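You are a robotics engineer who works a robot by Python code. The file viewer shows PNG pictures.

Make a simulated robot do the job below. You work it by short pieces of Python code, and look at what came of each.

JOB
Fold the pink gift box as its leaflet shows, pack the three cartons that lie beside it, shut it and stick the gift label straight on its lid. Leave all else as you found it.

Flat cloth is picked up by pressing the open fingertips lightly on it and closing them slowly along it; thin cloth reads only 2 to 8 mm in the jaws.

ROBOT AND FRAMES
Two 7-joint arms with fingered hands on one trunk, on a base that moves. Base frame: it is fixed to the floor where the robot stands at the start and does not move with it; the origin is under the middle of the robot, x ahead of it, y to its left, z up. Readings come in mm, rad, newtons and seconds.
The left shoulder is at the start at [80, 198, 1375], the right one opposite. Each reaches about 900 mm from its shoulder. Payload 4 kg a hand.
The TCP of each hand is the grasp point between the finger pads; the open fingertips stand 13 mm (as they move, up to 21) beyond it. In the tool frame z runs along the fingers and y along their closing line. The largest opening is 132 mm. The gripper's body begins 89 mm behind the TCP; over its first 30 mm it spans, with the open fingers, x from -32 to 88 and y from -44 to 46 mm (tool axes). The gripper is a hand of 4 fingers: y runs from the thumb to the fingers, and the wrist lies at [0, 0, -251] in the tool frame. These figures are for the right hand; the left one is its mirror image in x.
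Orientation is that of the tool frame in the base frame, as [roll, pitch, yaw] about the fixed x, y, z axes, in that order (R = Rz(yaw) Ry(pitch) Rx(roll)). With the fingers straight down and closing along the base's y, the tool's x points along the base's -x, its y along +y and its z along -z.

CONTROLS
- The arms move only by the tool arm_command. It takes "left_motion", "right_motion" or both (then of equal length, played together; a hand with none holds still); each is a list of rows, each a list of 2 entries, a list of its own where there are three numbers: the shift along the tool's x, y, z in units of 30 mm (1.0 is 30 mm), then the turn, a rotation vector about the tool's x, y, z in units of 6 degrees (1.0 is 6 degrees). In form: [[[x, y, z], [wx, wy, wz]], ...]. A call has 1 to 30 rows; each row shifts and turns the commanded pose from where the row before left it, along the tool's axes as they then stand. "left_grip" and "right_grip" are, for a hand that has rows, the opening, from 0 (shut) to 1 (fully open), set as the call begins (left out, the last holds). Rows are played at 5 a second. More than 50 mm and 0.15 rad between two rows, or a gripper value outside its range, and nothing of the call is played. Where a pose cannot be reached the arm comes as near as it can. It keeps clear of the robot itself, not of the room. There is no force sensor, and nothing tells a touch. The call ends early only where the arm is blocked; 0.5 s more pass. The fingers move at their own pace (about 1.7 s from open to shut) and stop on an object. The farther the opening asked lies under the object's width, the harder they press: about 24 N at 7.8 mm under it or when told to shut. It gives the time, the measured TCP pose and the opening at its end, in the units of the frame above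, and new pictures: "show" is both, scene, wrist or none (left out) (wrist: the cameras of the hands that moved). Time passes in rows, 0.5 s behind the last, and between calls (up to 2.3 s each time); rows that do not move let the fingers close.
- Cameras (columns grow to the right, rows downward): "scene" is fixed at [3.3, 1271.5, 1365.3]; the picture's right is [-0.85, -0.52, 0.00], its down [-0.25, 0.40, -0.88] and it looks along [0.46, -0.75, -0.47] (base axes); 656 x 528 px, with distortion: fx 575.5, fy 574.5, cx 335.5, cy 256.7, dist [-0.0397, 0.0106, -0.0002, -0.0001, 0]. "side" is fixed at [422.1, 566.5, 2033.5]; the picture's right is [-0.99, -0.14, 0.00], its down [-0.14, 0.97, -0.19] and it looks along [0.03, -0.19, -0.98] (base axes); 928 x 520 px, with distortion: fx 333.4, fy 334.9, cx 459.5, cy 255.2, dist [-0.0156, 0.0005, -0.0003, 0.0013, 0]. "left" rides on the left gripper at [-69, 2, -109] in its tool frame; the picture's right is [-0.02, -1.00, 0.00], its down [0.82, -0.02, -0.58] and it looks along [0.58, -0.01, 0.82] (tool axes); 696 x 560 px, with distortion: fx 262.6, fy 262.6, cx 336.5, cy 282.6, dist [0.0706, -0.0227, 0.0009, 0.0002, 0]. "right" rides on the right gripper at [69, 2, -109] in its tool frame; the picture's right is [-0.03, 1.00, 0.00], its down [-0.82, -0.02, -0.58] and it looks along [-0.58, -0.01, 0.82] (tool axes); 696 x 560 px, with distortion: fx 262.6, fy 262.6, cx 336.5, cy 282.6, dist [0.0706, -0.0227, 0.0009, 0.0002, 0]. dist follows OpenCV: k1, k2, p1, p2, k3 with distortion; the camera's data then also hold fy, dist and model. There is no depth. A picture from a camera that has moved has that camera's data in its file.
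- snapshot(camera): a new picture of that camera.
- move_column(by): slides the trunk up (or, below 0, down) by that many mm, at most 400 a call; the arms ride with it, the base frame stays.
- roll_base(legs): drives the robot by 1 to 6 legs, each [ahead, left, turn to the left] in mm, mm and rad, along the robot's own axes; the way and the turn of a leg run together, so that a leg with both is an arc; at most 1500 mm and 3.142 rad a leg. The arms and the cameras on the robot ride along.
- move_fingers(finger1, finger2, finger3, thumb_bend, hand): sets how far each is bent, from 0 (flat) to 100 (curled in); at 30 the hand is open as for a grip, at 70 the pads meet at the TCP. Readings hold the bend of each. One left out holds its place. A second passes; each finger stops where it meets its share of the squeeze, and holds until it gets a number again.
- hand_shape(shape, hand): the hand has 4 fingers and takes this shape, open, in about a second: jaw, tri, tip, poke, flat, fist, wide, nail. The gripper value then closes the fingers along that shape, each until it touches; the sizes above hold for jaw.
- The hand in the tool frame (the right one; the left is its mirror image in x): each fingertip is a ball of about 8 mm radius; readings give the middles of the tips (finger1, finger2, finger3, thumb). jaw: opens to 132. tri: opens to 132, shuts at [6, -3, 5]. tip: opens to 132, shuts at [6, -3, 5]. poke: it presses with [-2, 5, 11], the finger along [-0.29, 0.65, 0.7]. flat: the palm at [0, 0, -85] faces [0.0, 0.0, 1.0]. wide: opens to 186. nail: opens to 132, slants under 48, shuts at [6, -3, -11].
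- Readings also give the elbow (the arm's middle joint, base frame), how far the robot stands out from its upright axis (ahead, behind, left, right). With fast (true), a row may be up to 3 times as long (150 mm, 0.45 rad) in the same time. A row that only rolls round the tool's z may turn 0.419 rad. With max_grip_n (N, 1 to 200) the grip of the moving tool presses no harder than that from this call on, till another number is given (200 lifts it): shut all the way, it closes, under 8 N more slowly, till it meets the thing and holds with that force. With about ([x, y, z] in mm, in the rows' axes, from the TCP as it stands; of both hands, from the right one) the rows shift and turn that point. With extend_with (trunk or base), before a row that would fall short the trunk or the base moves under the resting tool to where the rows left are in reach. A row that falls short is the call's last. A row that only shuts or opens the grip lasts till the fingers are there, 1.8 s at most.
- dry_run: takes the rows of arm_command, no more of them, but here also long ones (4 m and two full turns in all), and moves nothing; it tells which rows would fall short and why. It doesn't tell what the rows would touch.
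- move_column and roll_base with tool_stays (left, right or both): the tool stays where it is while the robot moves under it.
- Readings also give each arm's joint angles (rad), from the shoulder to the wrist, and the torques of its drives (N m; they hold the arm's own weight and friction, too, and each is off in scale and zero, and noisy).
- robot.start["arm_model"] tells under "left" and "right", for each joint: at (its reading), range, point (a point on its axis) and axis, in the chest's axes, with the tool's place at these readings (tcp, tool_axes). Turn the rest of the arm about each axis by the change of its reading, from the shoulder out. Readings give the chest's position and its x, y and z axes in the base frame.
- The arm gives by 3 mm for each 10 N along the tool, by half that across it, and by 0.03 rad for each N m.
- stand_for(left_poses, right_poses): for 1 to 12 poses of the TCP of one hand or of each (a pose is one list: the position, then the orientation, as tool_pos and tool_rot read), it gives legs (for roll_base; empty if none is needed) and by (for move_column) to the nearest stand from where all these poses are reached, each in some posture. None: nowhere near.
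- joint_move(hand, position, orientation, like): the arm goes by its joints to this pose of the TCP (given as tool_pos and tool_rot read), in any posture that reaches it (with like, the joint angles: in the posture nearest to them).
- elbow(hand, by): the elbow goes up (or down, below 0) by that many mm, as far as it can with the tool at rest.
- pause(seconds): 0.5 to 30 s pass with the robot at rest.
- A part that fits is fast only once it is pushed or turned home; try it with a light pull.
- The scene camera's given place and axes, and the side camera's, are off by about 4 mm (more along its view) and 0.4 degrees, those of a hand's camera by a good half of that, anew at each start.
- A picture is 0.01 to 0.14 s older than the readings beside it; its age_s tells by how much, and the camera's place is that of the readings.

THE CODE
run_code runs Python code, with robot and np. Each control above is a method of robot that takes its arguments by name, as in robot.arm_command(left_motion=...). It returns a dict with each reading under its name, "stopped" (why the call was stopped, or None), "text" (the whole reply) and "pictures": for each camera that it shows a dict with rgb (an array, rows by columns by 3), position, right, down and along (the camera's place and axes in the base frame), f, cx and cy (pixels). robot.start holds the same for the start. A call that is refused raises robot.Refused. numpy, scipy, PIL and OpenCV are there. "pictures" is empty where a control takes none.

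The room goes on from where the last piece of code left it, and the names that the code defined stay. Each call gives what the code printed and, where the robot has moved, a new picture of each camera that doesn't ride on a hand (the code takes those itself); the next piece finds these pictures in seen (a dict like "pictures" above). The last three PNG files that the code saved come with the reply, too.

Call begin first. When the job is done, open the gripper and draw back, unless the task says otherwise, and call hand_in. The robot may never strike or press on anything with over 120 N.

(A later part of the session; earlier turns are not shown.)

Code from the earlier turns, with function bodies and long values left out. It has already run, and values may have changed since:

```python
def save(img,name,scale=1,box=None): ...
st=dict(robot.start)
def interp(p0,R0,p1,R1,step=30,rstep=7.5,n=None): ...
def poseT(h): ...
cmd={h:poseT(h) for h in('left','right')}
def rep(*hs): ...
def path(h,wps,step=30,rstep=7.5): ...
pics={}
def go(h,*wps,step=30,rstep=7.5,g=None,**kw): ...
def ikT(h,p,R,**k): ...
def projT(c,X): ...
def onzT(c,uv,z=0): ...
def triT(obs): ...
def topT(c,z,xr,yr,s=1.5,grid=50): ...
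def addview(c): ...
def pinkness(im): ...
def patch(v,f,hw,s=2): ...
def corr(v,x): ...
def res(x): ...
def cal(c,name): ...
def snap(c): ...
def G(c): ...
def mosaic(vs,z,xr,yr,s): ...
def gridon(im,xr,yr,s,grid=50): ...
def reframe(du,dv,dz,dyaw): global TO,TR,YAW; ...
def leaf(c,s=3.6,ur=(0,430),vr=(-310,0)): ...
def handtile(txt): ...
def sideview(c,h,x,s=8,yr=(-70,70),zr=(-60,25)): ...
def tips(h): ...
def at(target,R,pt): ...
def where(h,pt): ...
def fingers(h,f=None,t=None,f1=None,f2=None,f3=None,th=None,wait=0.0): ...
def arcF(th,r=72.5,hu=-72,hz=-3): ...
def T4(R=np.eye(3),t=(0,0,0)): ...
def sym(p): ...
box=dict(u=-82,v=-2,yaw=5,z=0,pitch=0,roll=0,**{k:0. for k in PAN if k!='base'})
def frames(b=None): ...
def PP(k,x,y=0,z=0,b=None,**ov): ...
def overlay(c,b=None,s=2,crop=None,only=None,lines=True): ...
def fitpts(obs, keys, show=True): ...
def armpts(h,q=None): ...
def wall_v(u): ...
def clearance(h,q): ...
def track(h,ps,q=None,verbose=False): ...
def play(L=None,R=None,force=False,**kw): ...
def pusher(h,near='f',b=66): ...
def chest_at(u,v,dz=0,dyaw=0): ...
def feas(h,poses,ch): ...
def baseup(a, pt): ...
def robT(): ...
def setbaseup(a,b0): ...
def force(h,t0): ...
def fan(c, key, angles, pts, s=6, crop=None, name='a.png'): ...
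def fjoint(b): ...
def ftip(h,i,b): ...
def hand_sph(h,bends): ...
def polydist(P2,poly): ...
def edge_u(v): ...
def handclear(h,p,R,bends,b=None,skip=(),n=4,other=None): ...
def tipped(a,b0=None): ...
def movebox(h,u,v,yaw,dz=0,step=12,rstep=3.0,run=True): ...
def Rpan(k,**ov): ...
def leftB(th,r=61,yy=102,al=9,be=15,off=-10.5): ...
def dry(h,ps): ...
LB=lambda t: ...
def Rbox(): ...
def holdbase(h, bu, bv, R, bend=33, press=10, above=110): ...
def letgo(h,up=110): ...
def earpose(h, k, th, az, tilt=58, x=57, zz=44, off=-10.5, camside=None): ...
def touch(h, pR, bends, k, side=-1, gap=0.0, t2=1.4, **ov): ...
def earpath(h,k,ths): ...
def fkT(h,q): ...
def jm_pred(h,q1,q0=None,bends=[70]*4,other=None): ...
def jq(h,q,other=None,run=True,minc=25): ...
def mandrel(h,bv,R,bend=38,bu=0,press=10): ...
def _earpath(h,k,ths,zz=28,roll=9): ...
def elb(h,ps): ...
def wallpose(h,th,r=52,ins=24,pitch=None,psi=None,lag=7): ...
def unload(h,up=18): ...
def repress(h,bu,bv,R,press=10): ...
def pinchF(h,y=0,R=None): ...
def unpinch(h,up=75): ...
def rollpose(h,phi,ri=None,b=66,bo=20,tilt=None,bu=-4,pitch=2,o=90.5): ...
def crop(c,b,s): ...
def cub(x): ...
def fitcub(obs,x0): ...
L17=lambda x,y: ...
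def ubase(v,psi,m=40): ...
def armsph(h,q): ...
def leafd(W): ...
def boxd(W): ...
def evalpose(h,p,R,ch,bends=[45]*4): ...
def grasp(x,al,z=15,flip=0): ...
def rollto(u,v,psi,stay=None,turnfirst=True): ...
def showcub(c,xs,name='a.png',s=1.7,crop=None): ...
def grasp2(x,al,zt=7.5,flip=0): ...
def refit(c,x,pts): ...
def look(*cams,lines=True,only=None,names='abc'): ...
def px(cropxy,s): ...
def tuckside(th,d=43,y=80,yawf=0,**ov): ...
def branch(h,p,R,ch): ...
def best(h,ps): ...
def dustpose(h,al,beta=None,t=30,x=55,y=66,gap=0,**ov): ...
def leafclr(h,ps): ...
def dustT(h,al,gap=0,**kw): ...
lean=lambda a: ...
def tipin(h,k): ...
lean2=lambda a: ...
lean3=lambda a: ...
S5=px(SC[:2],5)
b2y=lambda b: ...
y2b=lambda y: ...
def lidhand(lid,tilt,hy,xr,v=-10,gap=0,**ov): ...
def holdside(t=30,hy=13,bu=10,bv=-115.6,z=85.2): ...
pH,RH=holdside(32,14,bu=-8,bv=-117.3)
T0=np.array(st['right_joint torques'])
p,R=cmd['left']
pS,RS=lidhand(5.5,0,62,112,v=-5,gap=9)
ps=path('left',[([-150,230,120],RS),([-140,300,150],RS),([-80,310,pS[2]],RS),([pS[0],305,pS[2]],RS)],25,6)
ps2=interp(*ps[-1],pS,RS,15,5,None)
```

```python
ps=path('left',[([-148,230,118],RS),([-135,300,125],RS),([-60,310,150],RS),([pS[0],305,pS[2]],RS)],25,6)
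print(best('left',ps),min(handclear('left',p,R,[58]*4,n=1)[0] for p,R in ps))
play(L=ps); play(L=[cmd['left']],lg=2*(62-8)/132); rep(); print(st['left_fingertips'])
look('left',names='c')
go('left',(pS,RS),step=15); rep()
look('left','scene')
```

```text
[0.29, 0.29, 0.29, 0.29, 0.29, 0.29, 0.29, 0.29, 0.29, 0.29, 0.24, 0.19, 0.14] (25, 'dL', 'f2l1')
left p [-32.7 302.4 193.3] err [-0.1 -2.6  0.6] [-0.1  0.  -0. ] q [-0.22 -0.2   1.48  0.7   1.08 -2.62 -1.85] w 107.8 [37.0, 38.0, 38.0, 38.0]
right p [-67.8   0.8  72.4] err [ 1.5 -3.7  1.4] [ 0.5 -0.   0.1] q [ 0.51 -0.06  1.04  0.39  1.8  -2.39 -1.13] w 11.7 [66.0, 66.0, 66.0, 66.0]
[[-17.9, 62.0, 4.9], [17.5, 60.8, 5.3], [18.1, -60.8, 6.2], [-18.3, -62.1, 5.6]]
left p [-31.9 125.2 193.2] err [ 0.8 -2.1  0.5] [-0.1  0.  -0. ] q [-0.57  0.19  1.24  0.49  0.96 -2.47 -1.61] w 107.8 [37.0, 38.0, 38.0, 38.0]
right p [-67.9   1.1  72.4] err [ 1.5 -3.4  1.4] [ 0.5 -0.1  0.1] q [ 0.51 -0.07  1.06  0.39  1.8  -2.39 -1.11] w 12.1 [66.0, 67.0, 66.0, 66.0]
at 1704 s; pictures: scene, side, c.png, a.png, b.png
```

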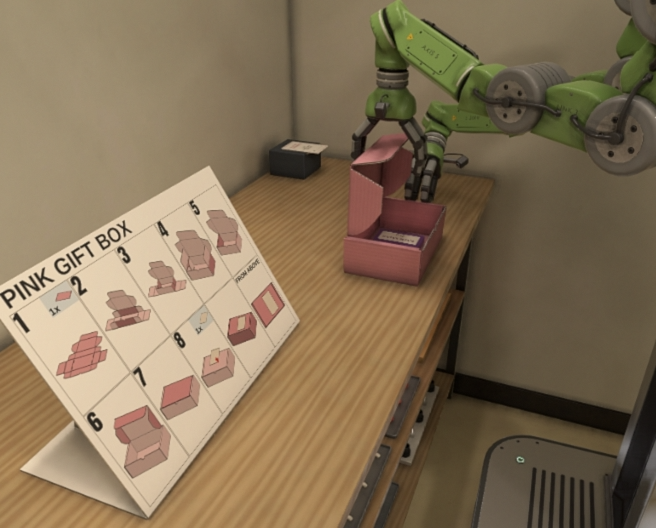

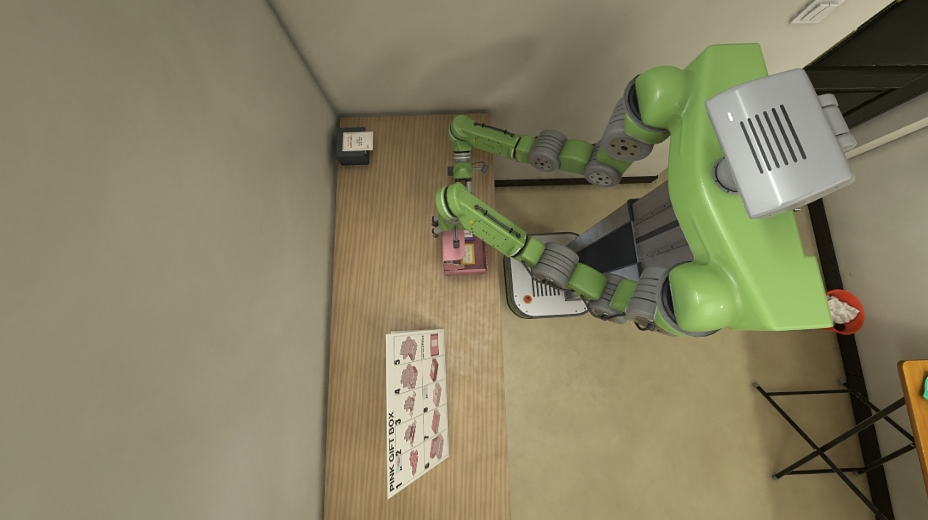

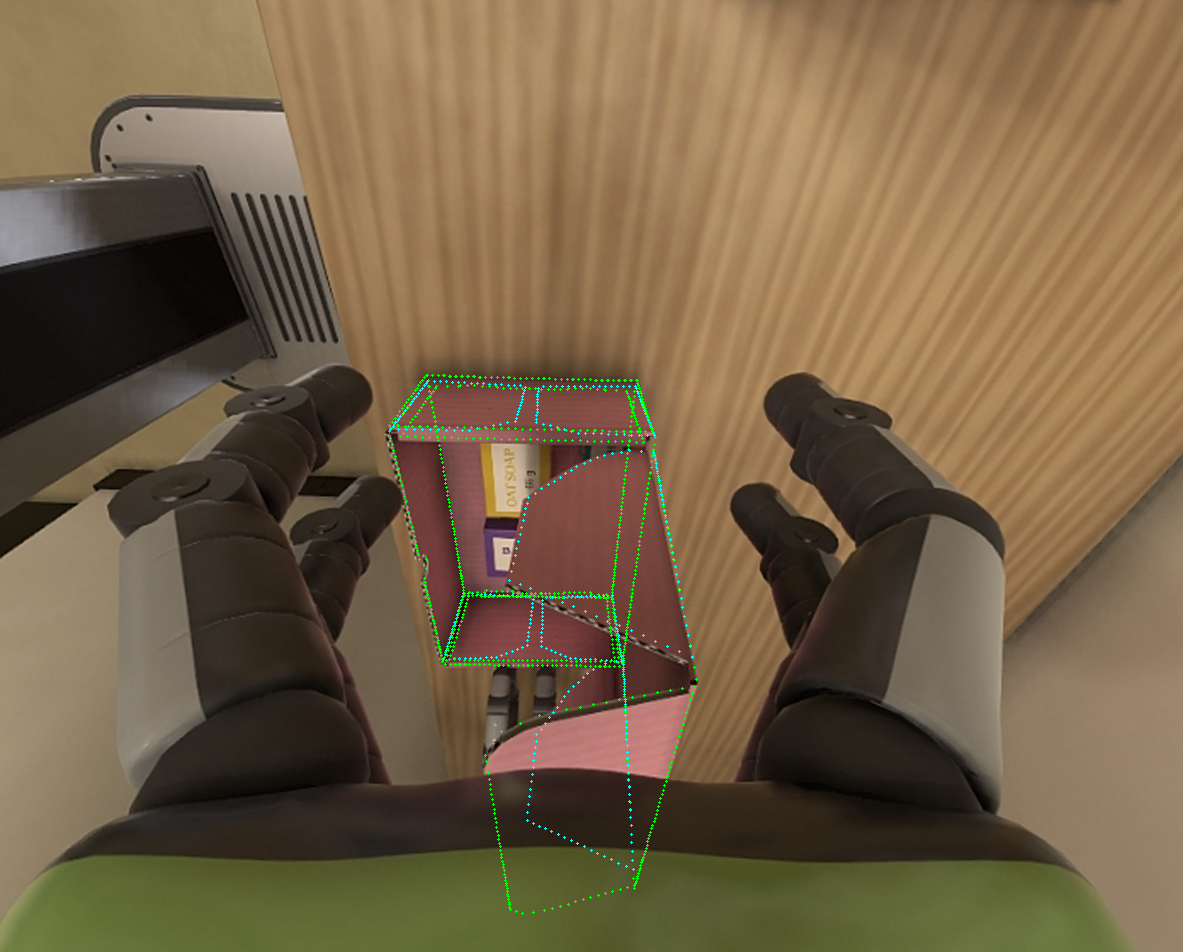

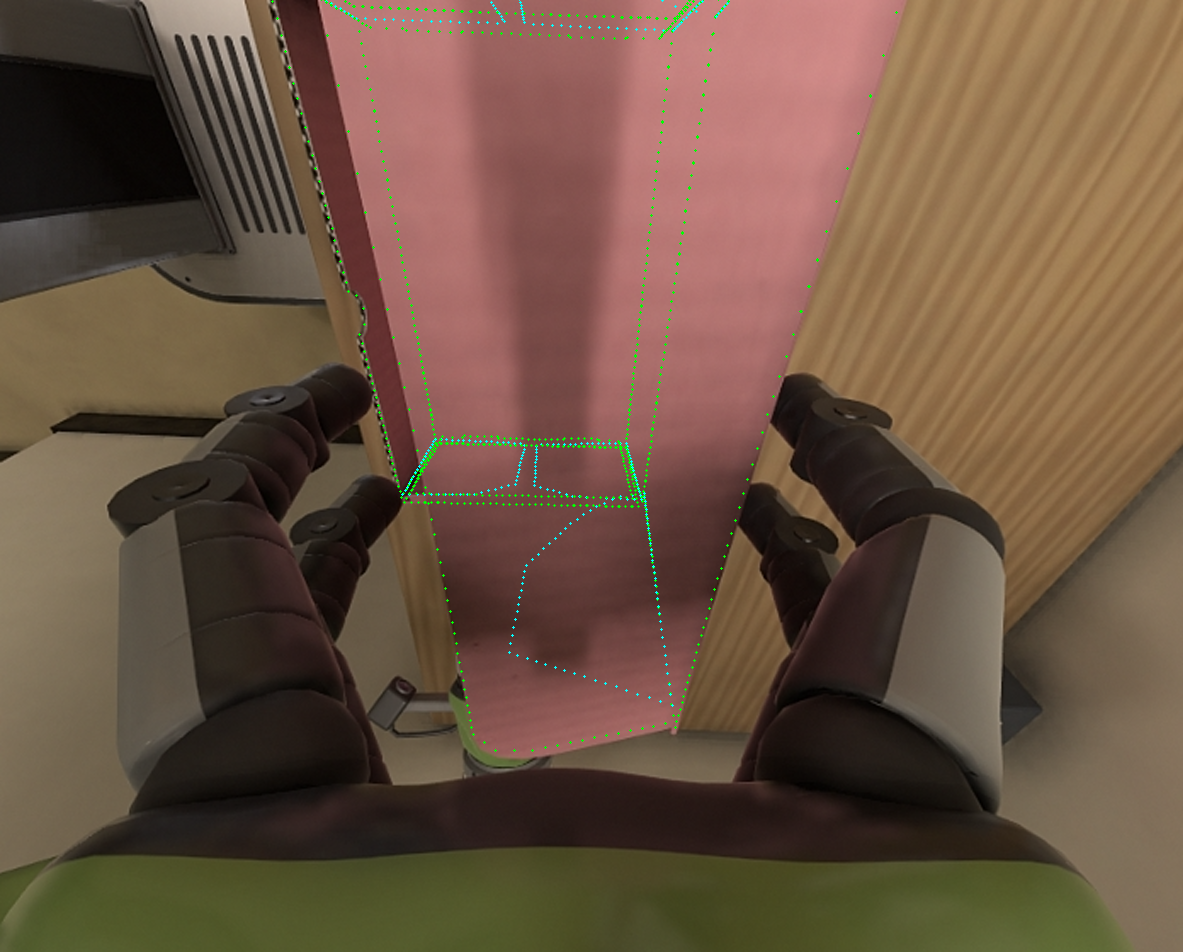

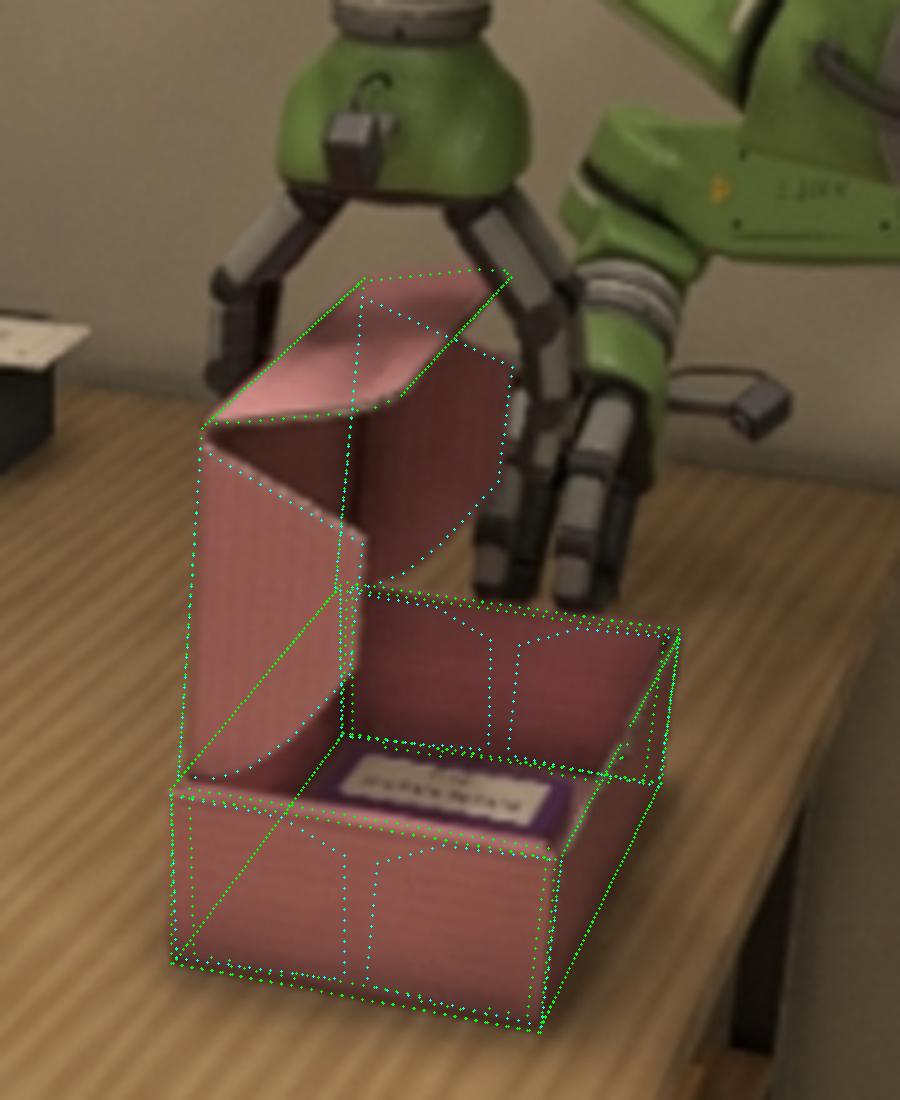

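```python
def tipsB(h):
    p,R=poseT(h); M=frames()['base']; return ((np.array(st[h+'_fingertips'])@R.T+p-M[:3,3])@M[:3,:3]).round(1)
print(tipsB('right'))
go('right',(pH+[0,2,1],RH),step=3); go('right',(pH+[0,3.5,1],RH),step=3); print(tipsB('right')); T0=np.array(st['right_joint torques'])
go('right',(pH+[0,4,-9],RH),step=2); rep('right'); print(tipsB('right'),np.array(st['right_joint torques'])-T0)
look('right','scene')
```

```text
[[ -23.8 -119.6   81.7]
 [  12.  -120.    82.2]
 [  11.8 -134.1   57.6]
 [ -23.9 -134.5   58.2]]
[[ -24.4 -116.1   86.2]
 [  11.4 -116.5   86.6]
 [  11.2 -130.7   62.1]
 [ -24.5 -131.1   62.7]]
right p [-68.7   6.3  69.9] err [ 0.7 -1.2  2.9] [ 0.4 -0.3 -0.1] q [ 0.5  -0.08  1.06  0.4   1.8  -2.38 -1.12] w 12.2 [64.0, 64.0, 66.0, 66.0]
[[ -25.6 -111.5   82. ]
 [  10.  -111.7   81.2]
 [  11.  -129.    55.2]
 [ -24.7 -129.3   55.7]] [-1.46 -1.62 -3.95 -1.75 -1.88 -0.66  0.  ]
at 1707 s; pictures: scene, side, a.png, b.png
```

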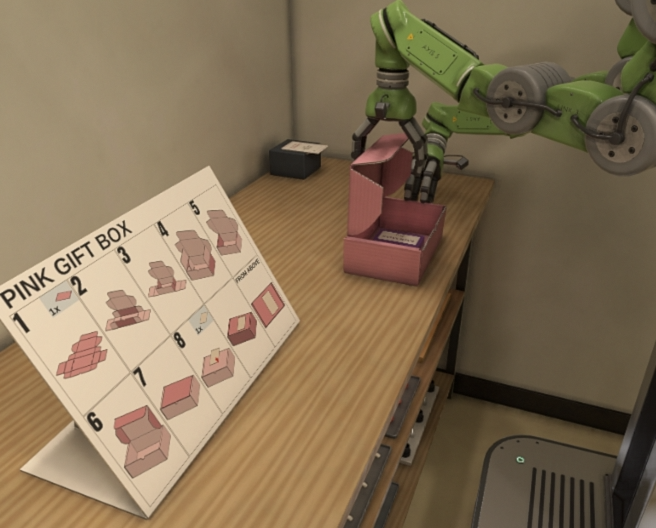

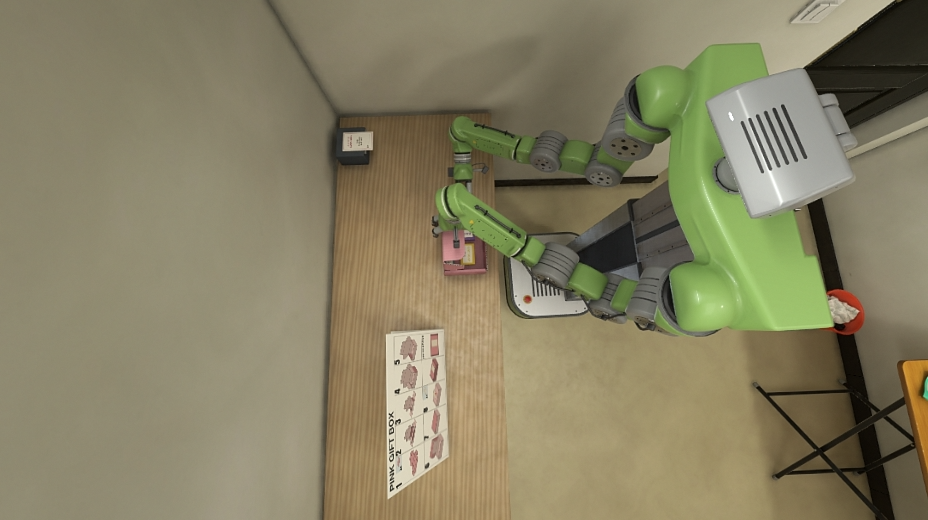

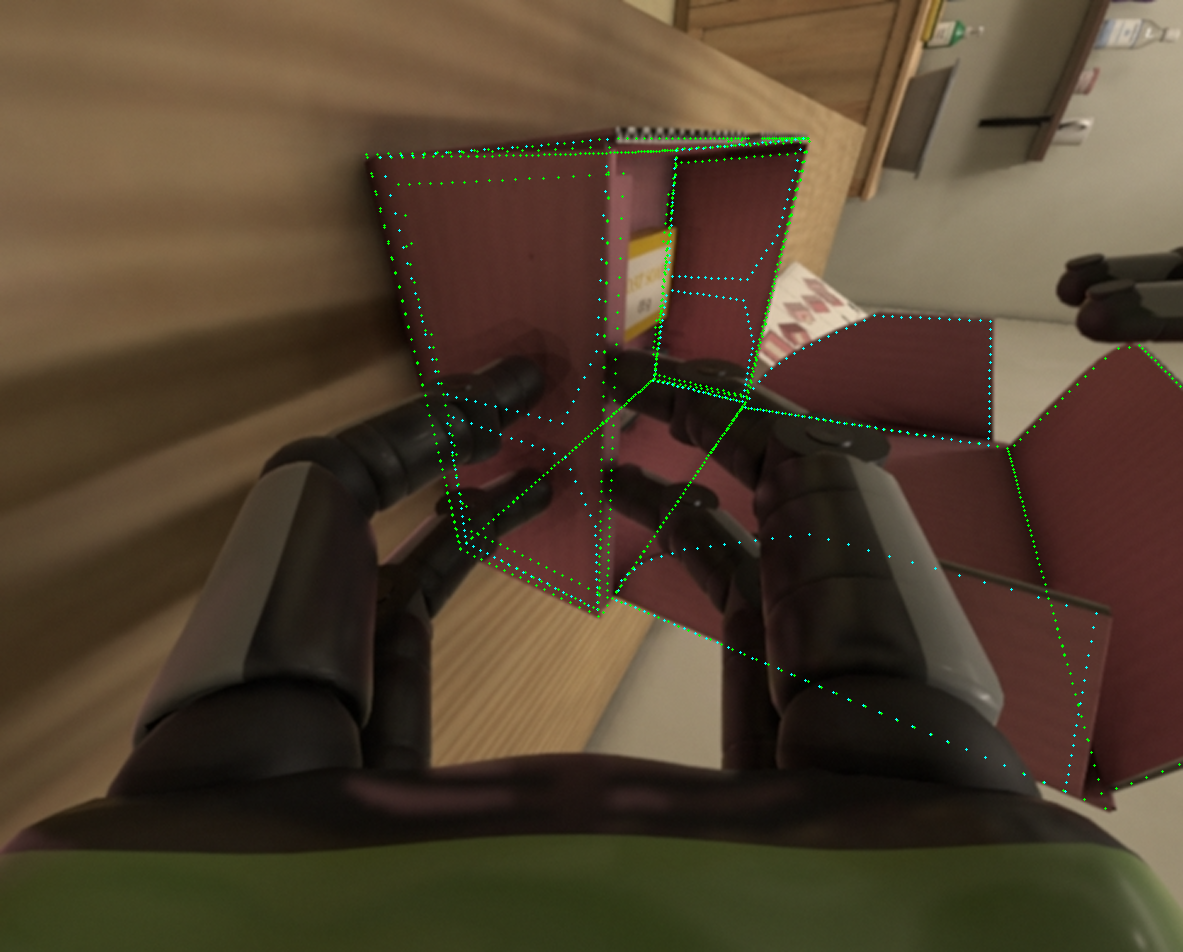

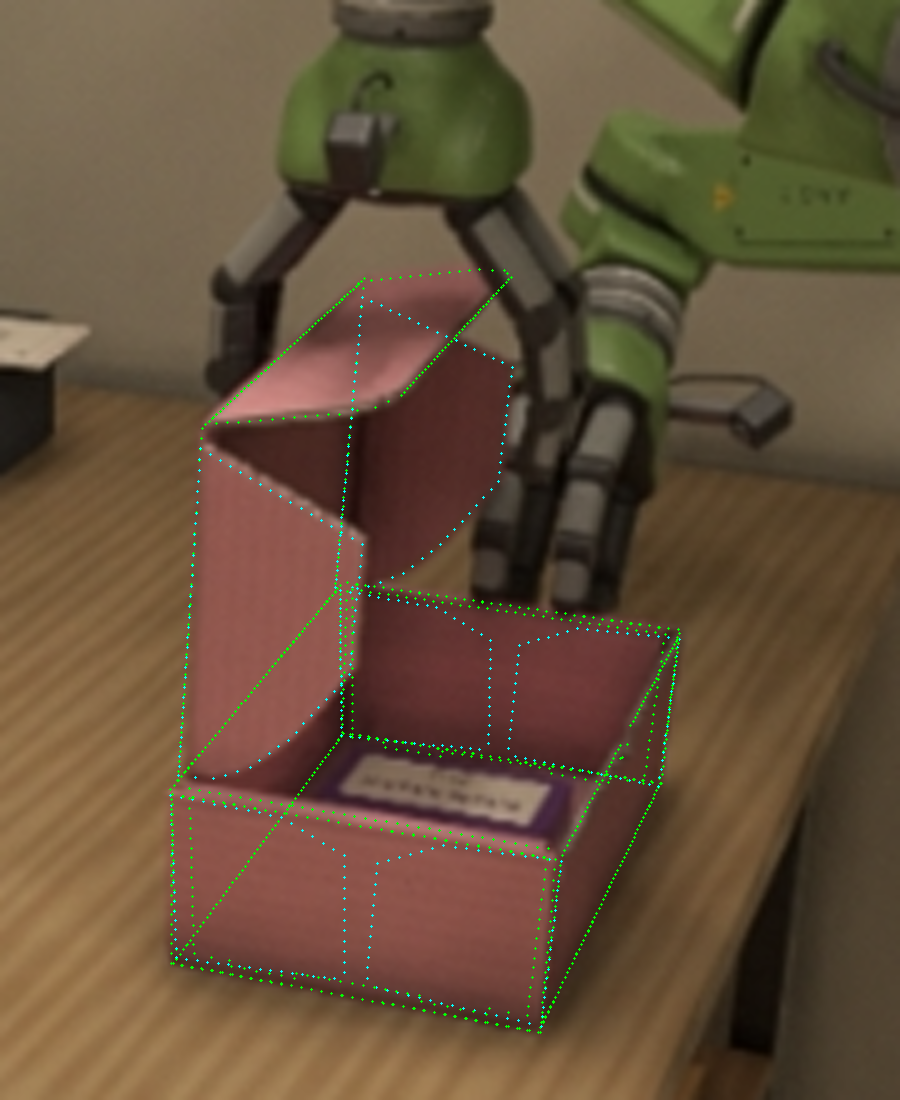

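```python
go('right',(pH+[0,3.5,2],RH),step=3); go('right',(pH+[0,-1.5,2],RH),step=3); print(tipsB('right')); T0=np.array(st['right_joint torques'])
go('right',(pH+[0,-0.5,-11],RH),step=2); rep('right'); print(tipsB('right'),np.array(st['right_joint torques'])-T0)
look('right','scene')
```

```text
[[ -25.9 -118.7   85.6]
 [  10.  -118.4   87.4]
 [  10.4 -132.1   63. ]
 [ -25.3 -132.6   63.7]]
right p [-69.2  -0.3  70. ] err [ 0.2 -3.3  5. ] [ 0.7 -0.5  0.2] q [ 0.51 -0.06  1.04  0.38  1.8  -2.39 -1.13] w 12.8 [64.0, 64.0, 66.0, 66.0]
[[ -25.5 -118.2   81.7]
 [  10.4 -118.8   81.5]
 [  10.6 -135.4   55.3]
 [ -25.1 -135.9   55.7]] [-2.48 -2.04 -3.48 -1.48 -1.99 -0.14  0.07]
at 1711 s; pictures: scene, side, a.png, b.png
```

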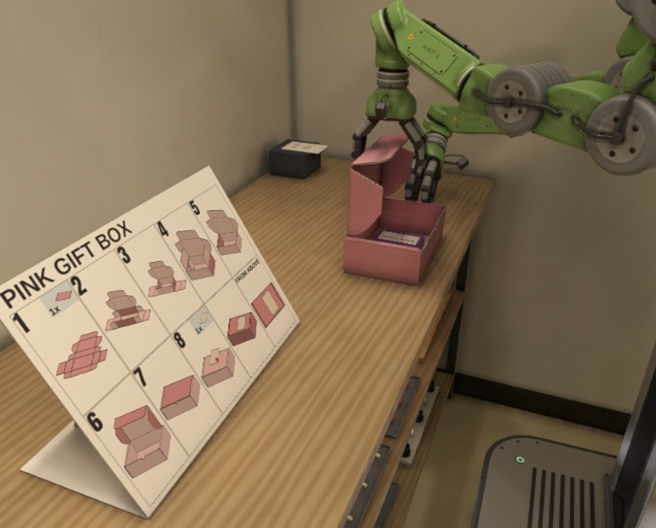

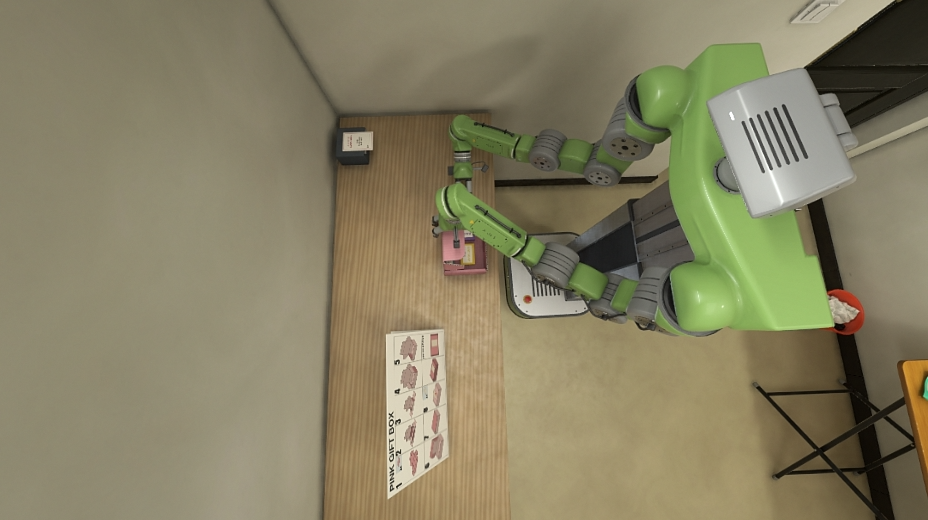

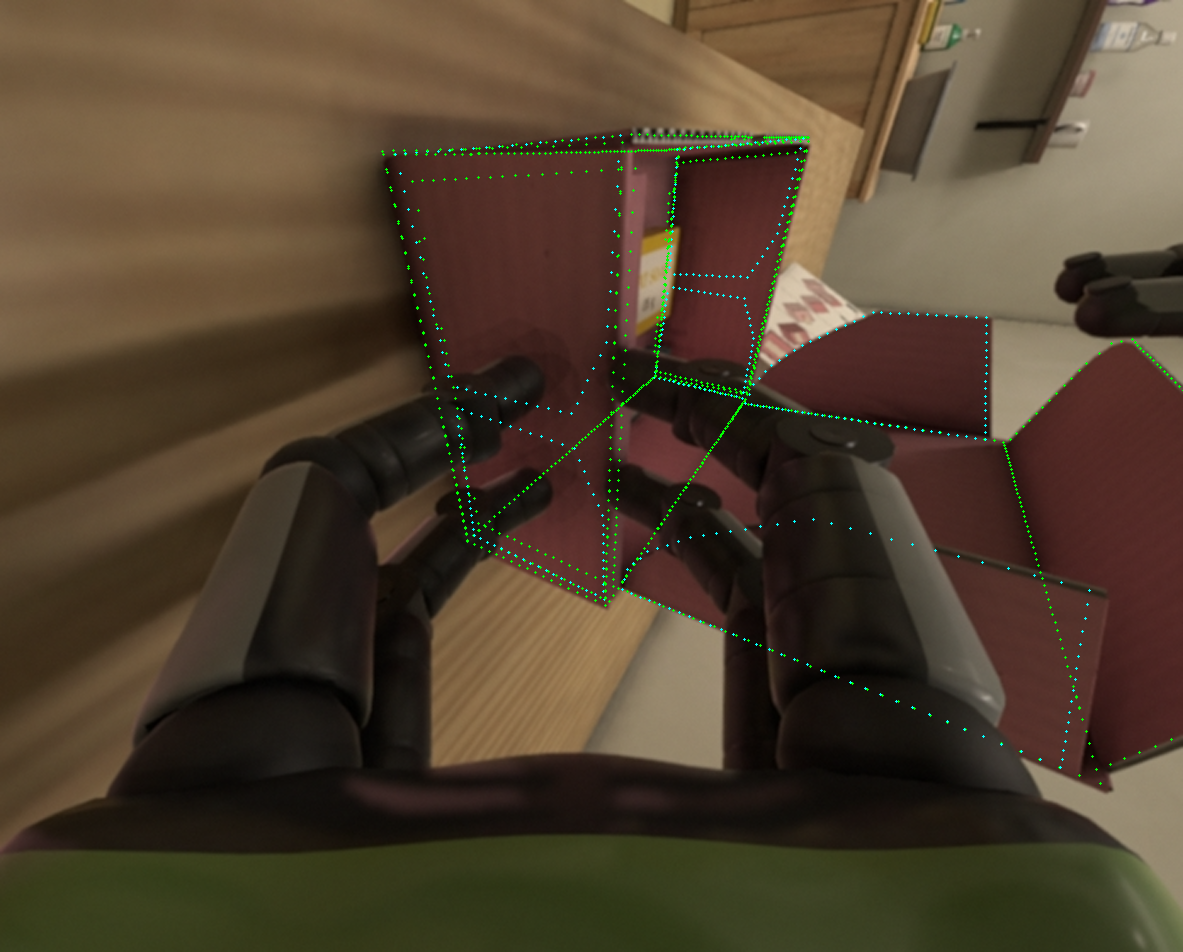

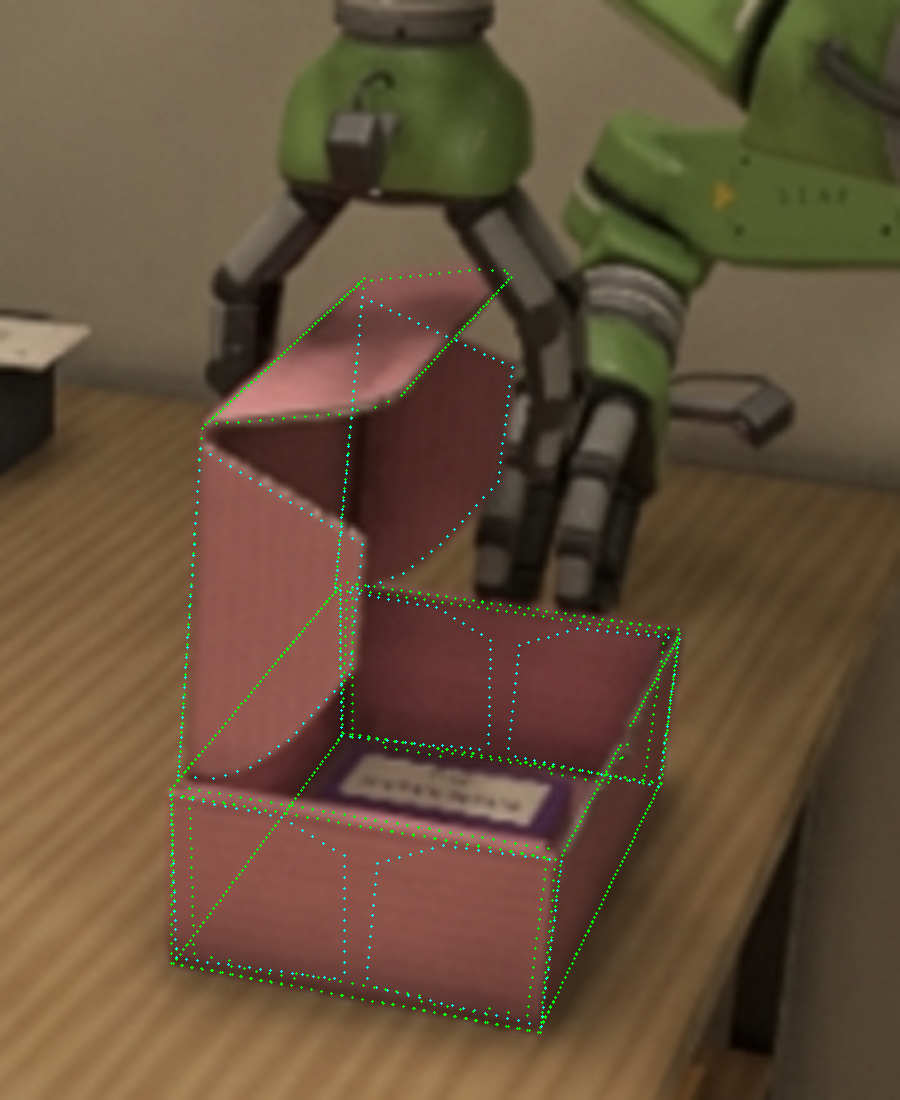

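```python
xr=lambda lid,tilt=0: 112-8*np.radians(lid-5.5-tilt)
ps=[lidhand(5.5,0,62,112,v=-5,gap=4)]+[lidhand(a,0,62,xr(a),v=-5) for a in np.arange(5.5,31,2.5)]
play(L=ps); rep(); print(tipsB('right'))
box['lid']=30.5
look('right','scene','left')
```

```text
left p [-86.2 127.  180.9] err [ 1.6 -0.5  0.8] [-0.1 -0.4  0.1] q [-0.64 -0.07  1.42  0.59  0.97 -2.49 -1.53] w 108.0 [37.0, 38.0, 36.0, 37.0]
right p [-68.8   1.8  72.9] err [ 0.6 -1.2  7.9] [ 1.  -0.5  0.2] q [ 0.51 -0.05  1.04  0.38  1.81 -2.39 -1.13] w 12.1 [66.0, 66.0, 66.0, 66.0]
[[ -24.8 -118.1   82.7]
 [  10.3 -118.7   83.7]
 [  11.  -133.2   58.2]
 [ -24.7 -133.7   58.6]]
at 1714 s; pictures: scene, side, a.png, b.png, c.png
```

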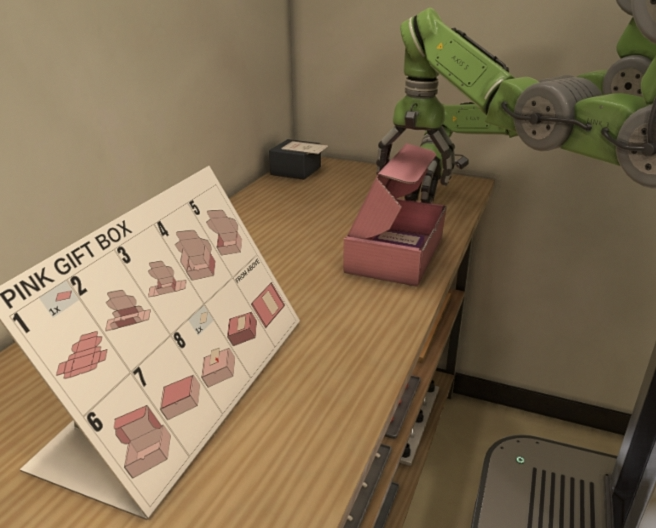

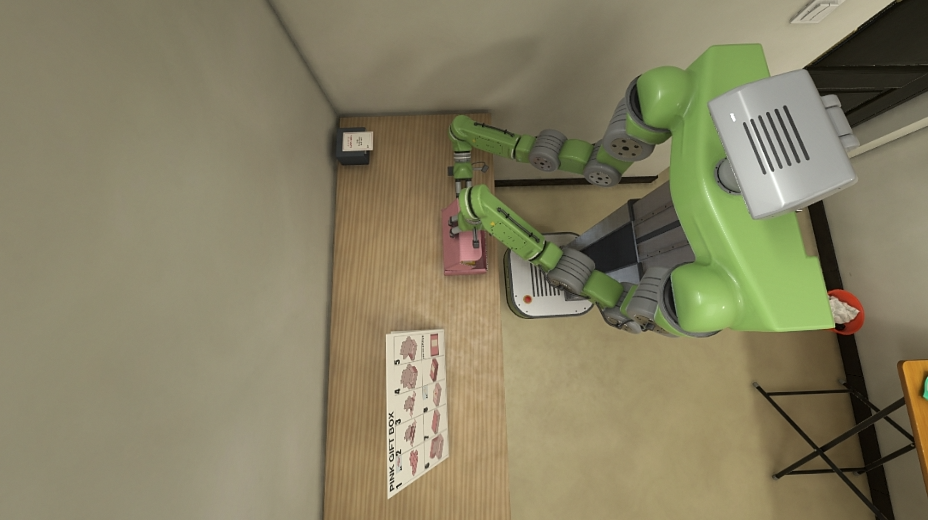

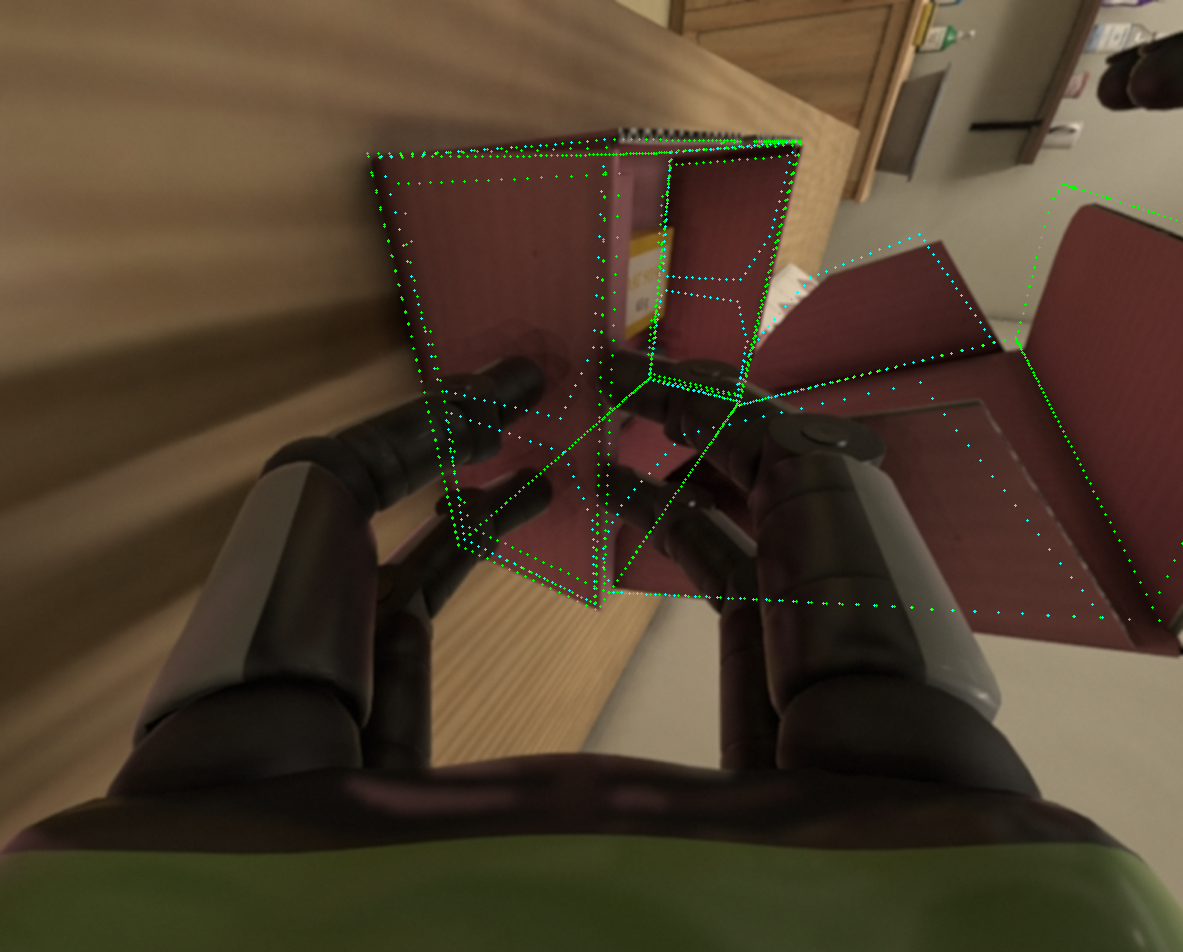

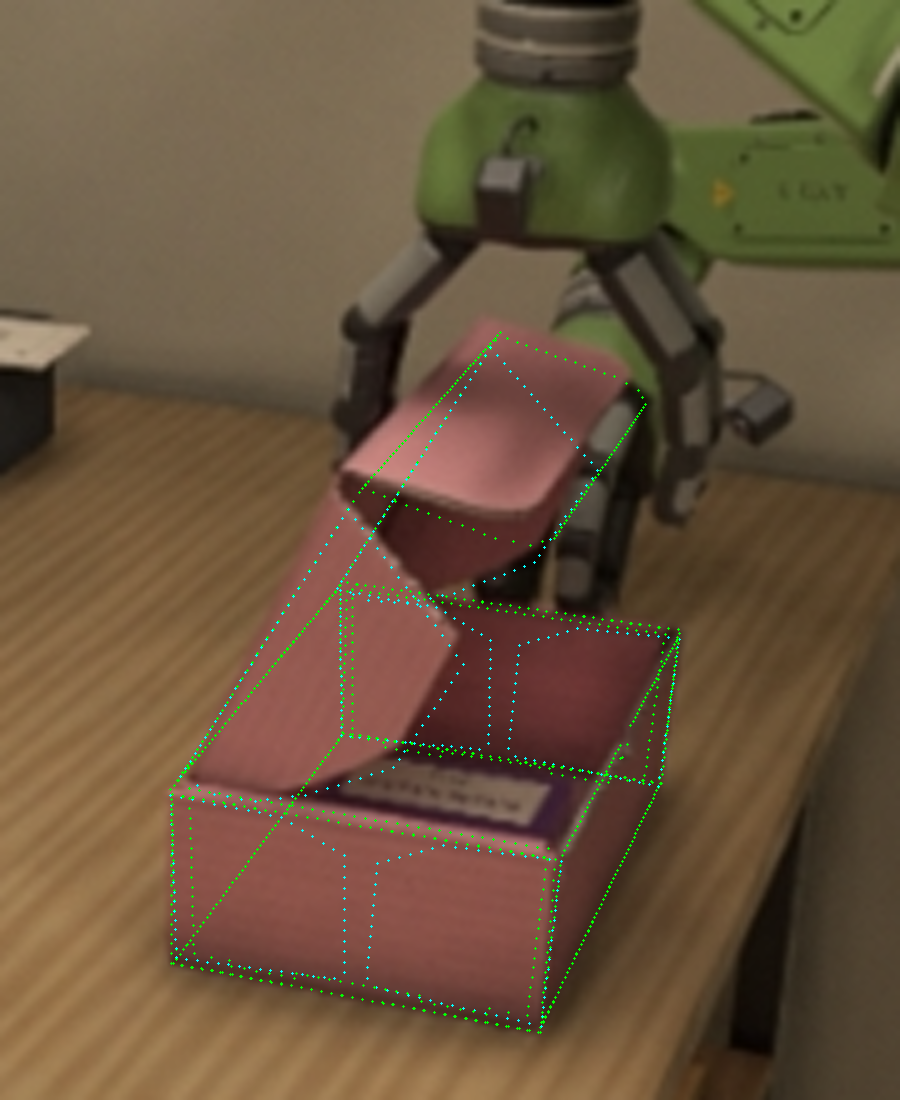

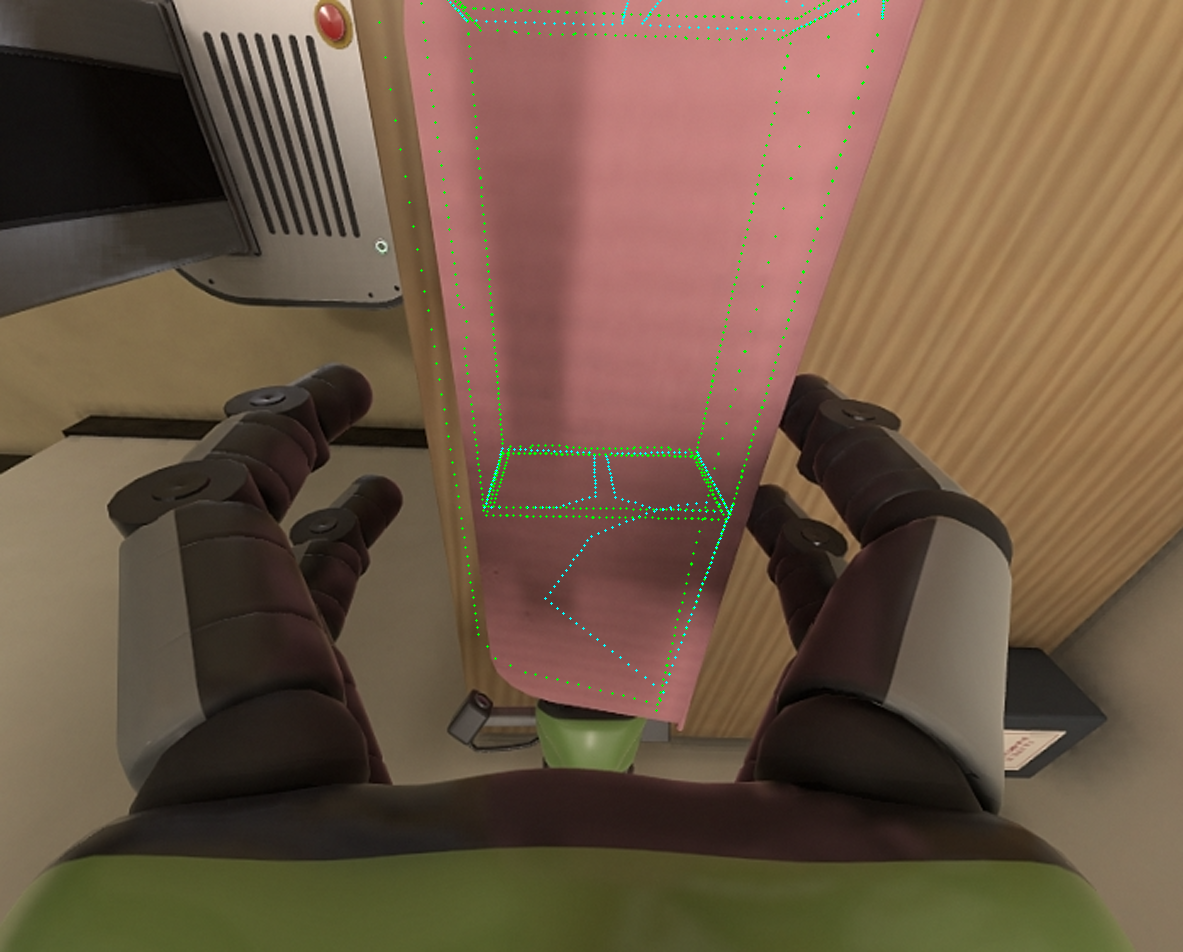

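```python
print(st['text'])
sc=pics['scene']; cr=pics['right']
fitpts([(sc,'tuck',(0,100),S5(341,474)),(sc,'dL',(67,-115),S5(455,635)),(cr,'dR',(67,115),L17(981,402)),(cr,'dL',(67,-115),L17(941,241)),(cr,'tuck',(70,82),L17(1093,205))],['lid','dL','dR','tuck'])
save(crop(sc,(335,190,415,260),12),'a.png'); save(crop(cr,(320,180,520,380),5),'b.png')
```

```text
time_s: 1714.3
left_tool_pos: [426.0, 277.7, 983.4]
left_tool_rot: [-3.134, -0.001, -1.381]
left_width: 108.0
left_shape: jaw
left_bend: [37.0, 38.0, 36.0, 37.0]
left_fingertips: [[-17.9, 62.0, 4.9], [17.5, 60.8, 5.3], [18.4, -64.0, 5.0], [-18.3, -64.5, 5.1]]
left_joint angles: [-0.635, -0.073, 1.419, 0.586, 0.974, -2.492, -1.534]
left_joint torques: [-0.71, 9.35, 10.07, 4.36, 0.42, 0.08, 0.03]
left_elbow: [156.2, 402.6, 1164.0]
right_tool_pos: [467.3, 158.2, 875.4]
right_tool_rot: [2.111, 0.009, -2.949]
right_width: 12.1
right_shape: jaw
right_bend: [66.0, 66.0, 66.0, 66.0]
right_fingertips: [[17.3, 15.0, 5.7], [-17.8, 15.2, 4.7], [-18.2, -14.1, 5.4], [17.5, -13.7, 4.7]]
right_joint angles: [0.51, -0.054, 1.042, 0.379, 1.81, -2.389, -1.129]
right_joint torques: [-0.68, 4.47, 7.5, 2.71, -3.34, -0.32, 0.15]
right_elbow: [230.2, 37.0, 1099.1]
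left joints allow a turn about the tool's z of: [1.745, -4.712]
trunk travel left (down, up): [-741.0, 99.0]
robot x, y, heading: [-34.3, 261.8, 0.194]
stands out: [528.0, 275.0, 292.0, 467.0]
chest position: [-29.9, 261.9, 1331.9]
chest axes: [[0.9809, 0.1944, 0.0001], [-0.1944, 0.9809, 0.0004], [-0.0001, -0.0004, 1.0]]
{'lid': 25.0, 'dL': 84.2, 'dR': 92.4, 'tuck': 73.7} [-2.4 -1.1 -1.6 -0.3 -9.9  2.  -2.3  5.4  0.3  6.4]
at 1714 s; pictures: a.png, b.png
```

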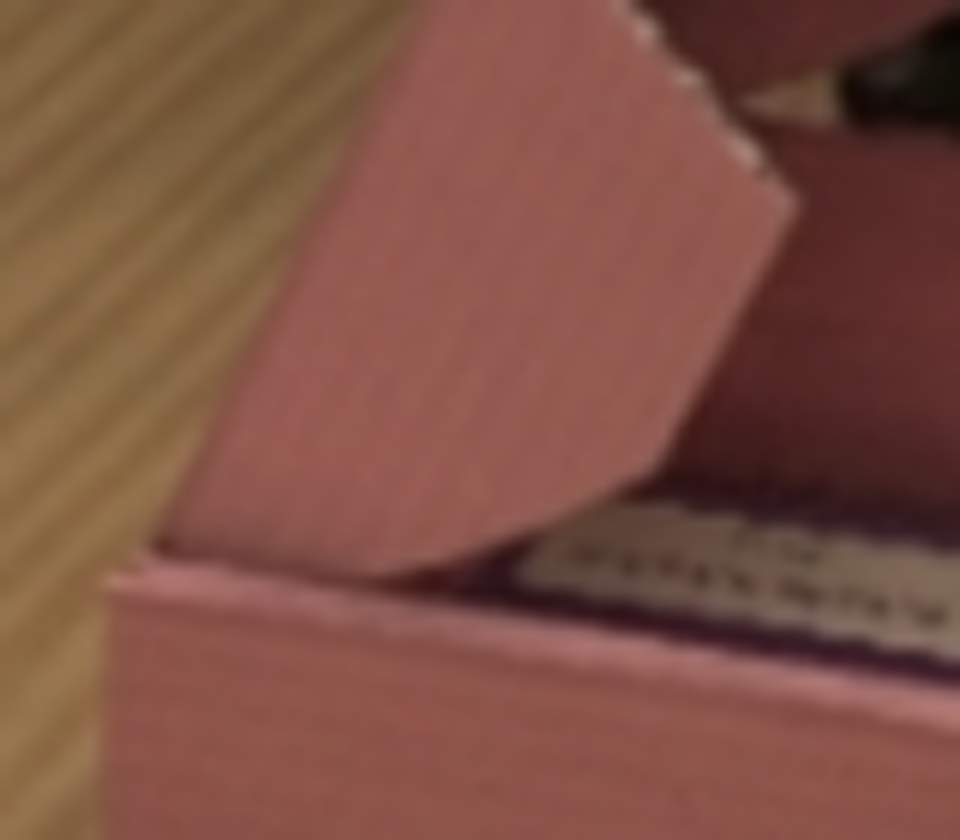

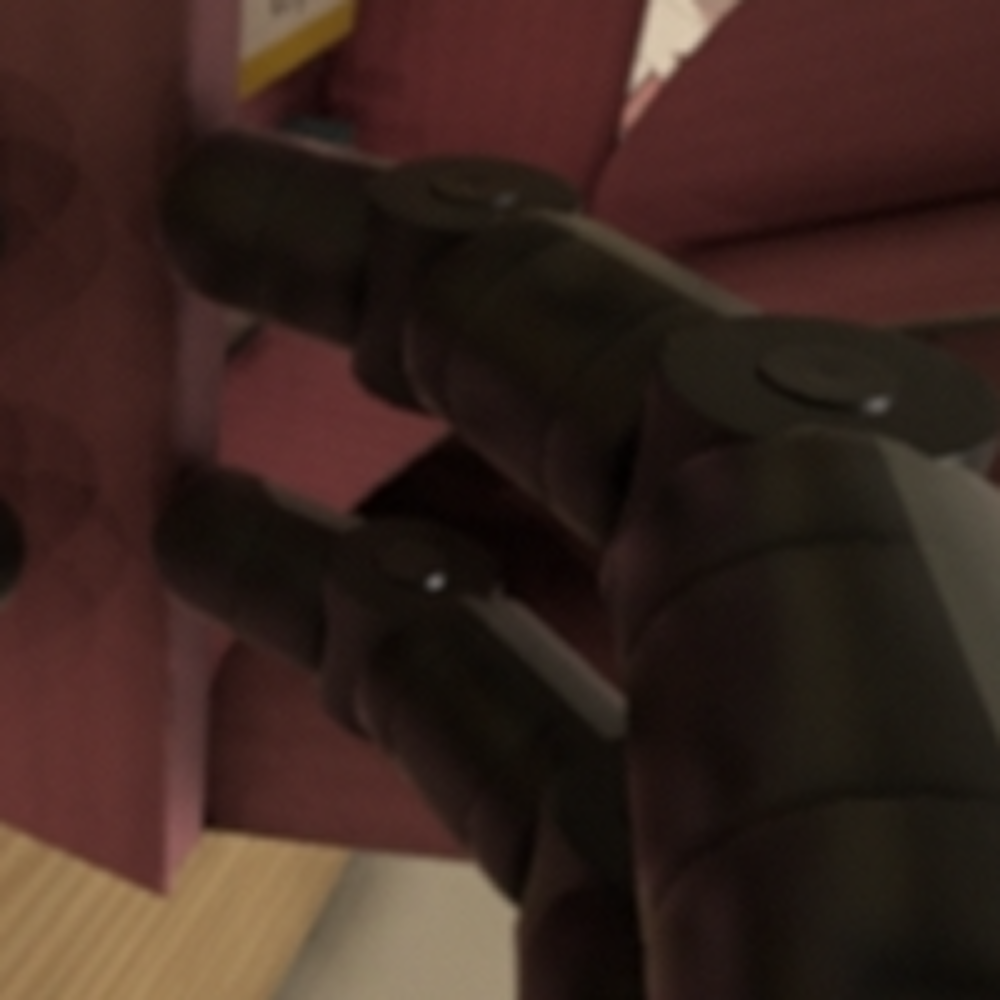

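```python
print(np.array(st['right_joint torques'])-T0)
box.update(dR=88,dL=85,tuck=75)
ps=[lidhand(a,0,62,xr(a),v=-5) for a in np.arange(33,54,2.5)]
play(L=ps); rep(); print(tipsB('right'),np.array(st['right_joint torques'])-T0,tipsB('left'))
box['lid']=49.5
look('right','scene','left')
```

```text
[-0.2  -3.26 -4.77 -1.7  -4.55 -0.68  0.04]
left p [-121.4  126.   155.8] err [-0.9 -1.7  1.6] [-0.1 -0.5 -0.1] q [-0.68 -0.24  1.45  0.69  0.94 -2.44 -1.53] w 108.0 [37.0, 38.0, 37.0, 37.0]
right p [-68.6   2.5  72.8] err [ 0.8 -0.5  7.8] [ 1.  -0.5 -0. ] q [ 0.51 -0.06  1.04  0.38  1.81 -2.39 -1.13] w 11.7 [66.0, 67.0, 66.0, 66.0]
[[ -25.3 -118.2   82.1]
 [  10.2 -117.9   82.4]
 [  11.1 -132.6   58.1]
 [ -24.6 -133.    58.5]] [ 0.67 -3.79 -5.26 -1.66 -5.07 -0.98 -0.08] [[-122.6   11.3  150.3]
 [-121.4  -24.1  150. ]
 [   1.2  -25.   151.2]
 [   1.6   10.8  150.8]]
at 1717 s; pictures: scene, side, a.png, b.png, c.png
```

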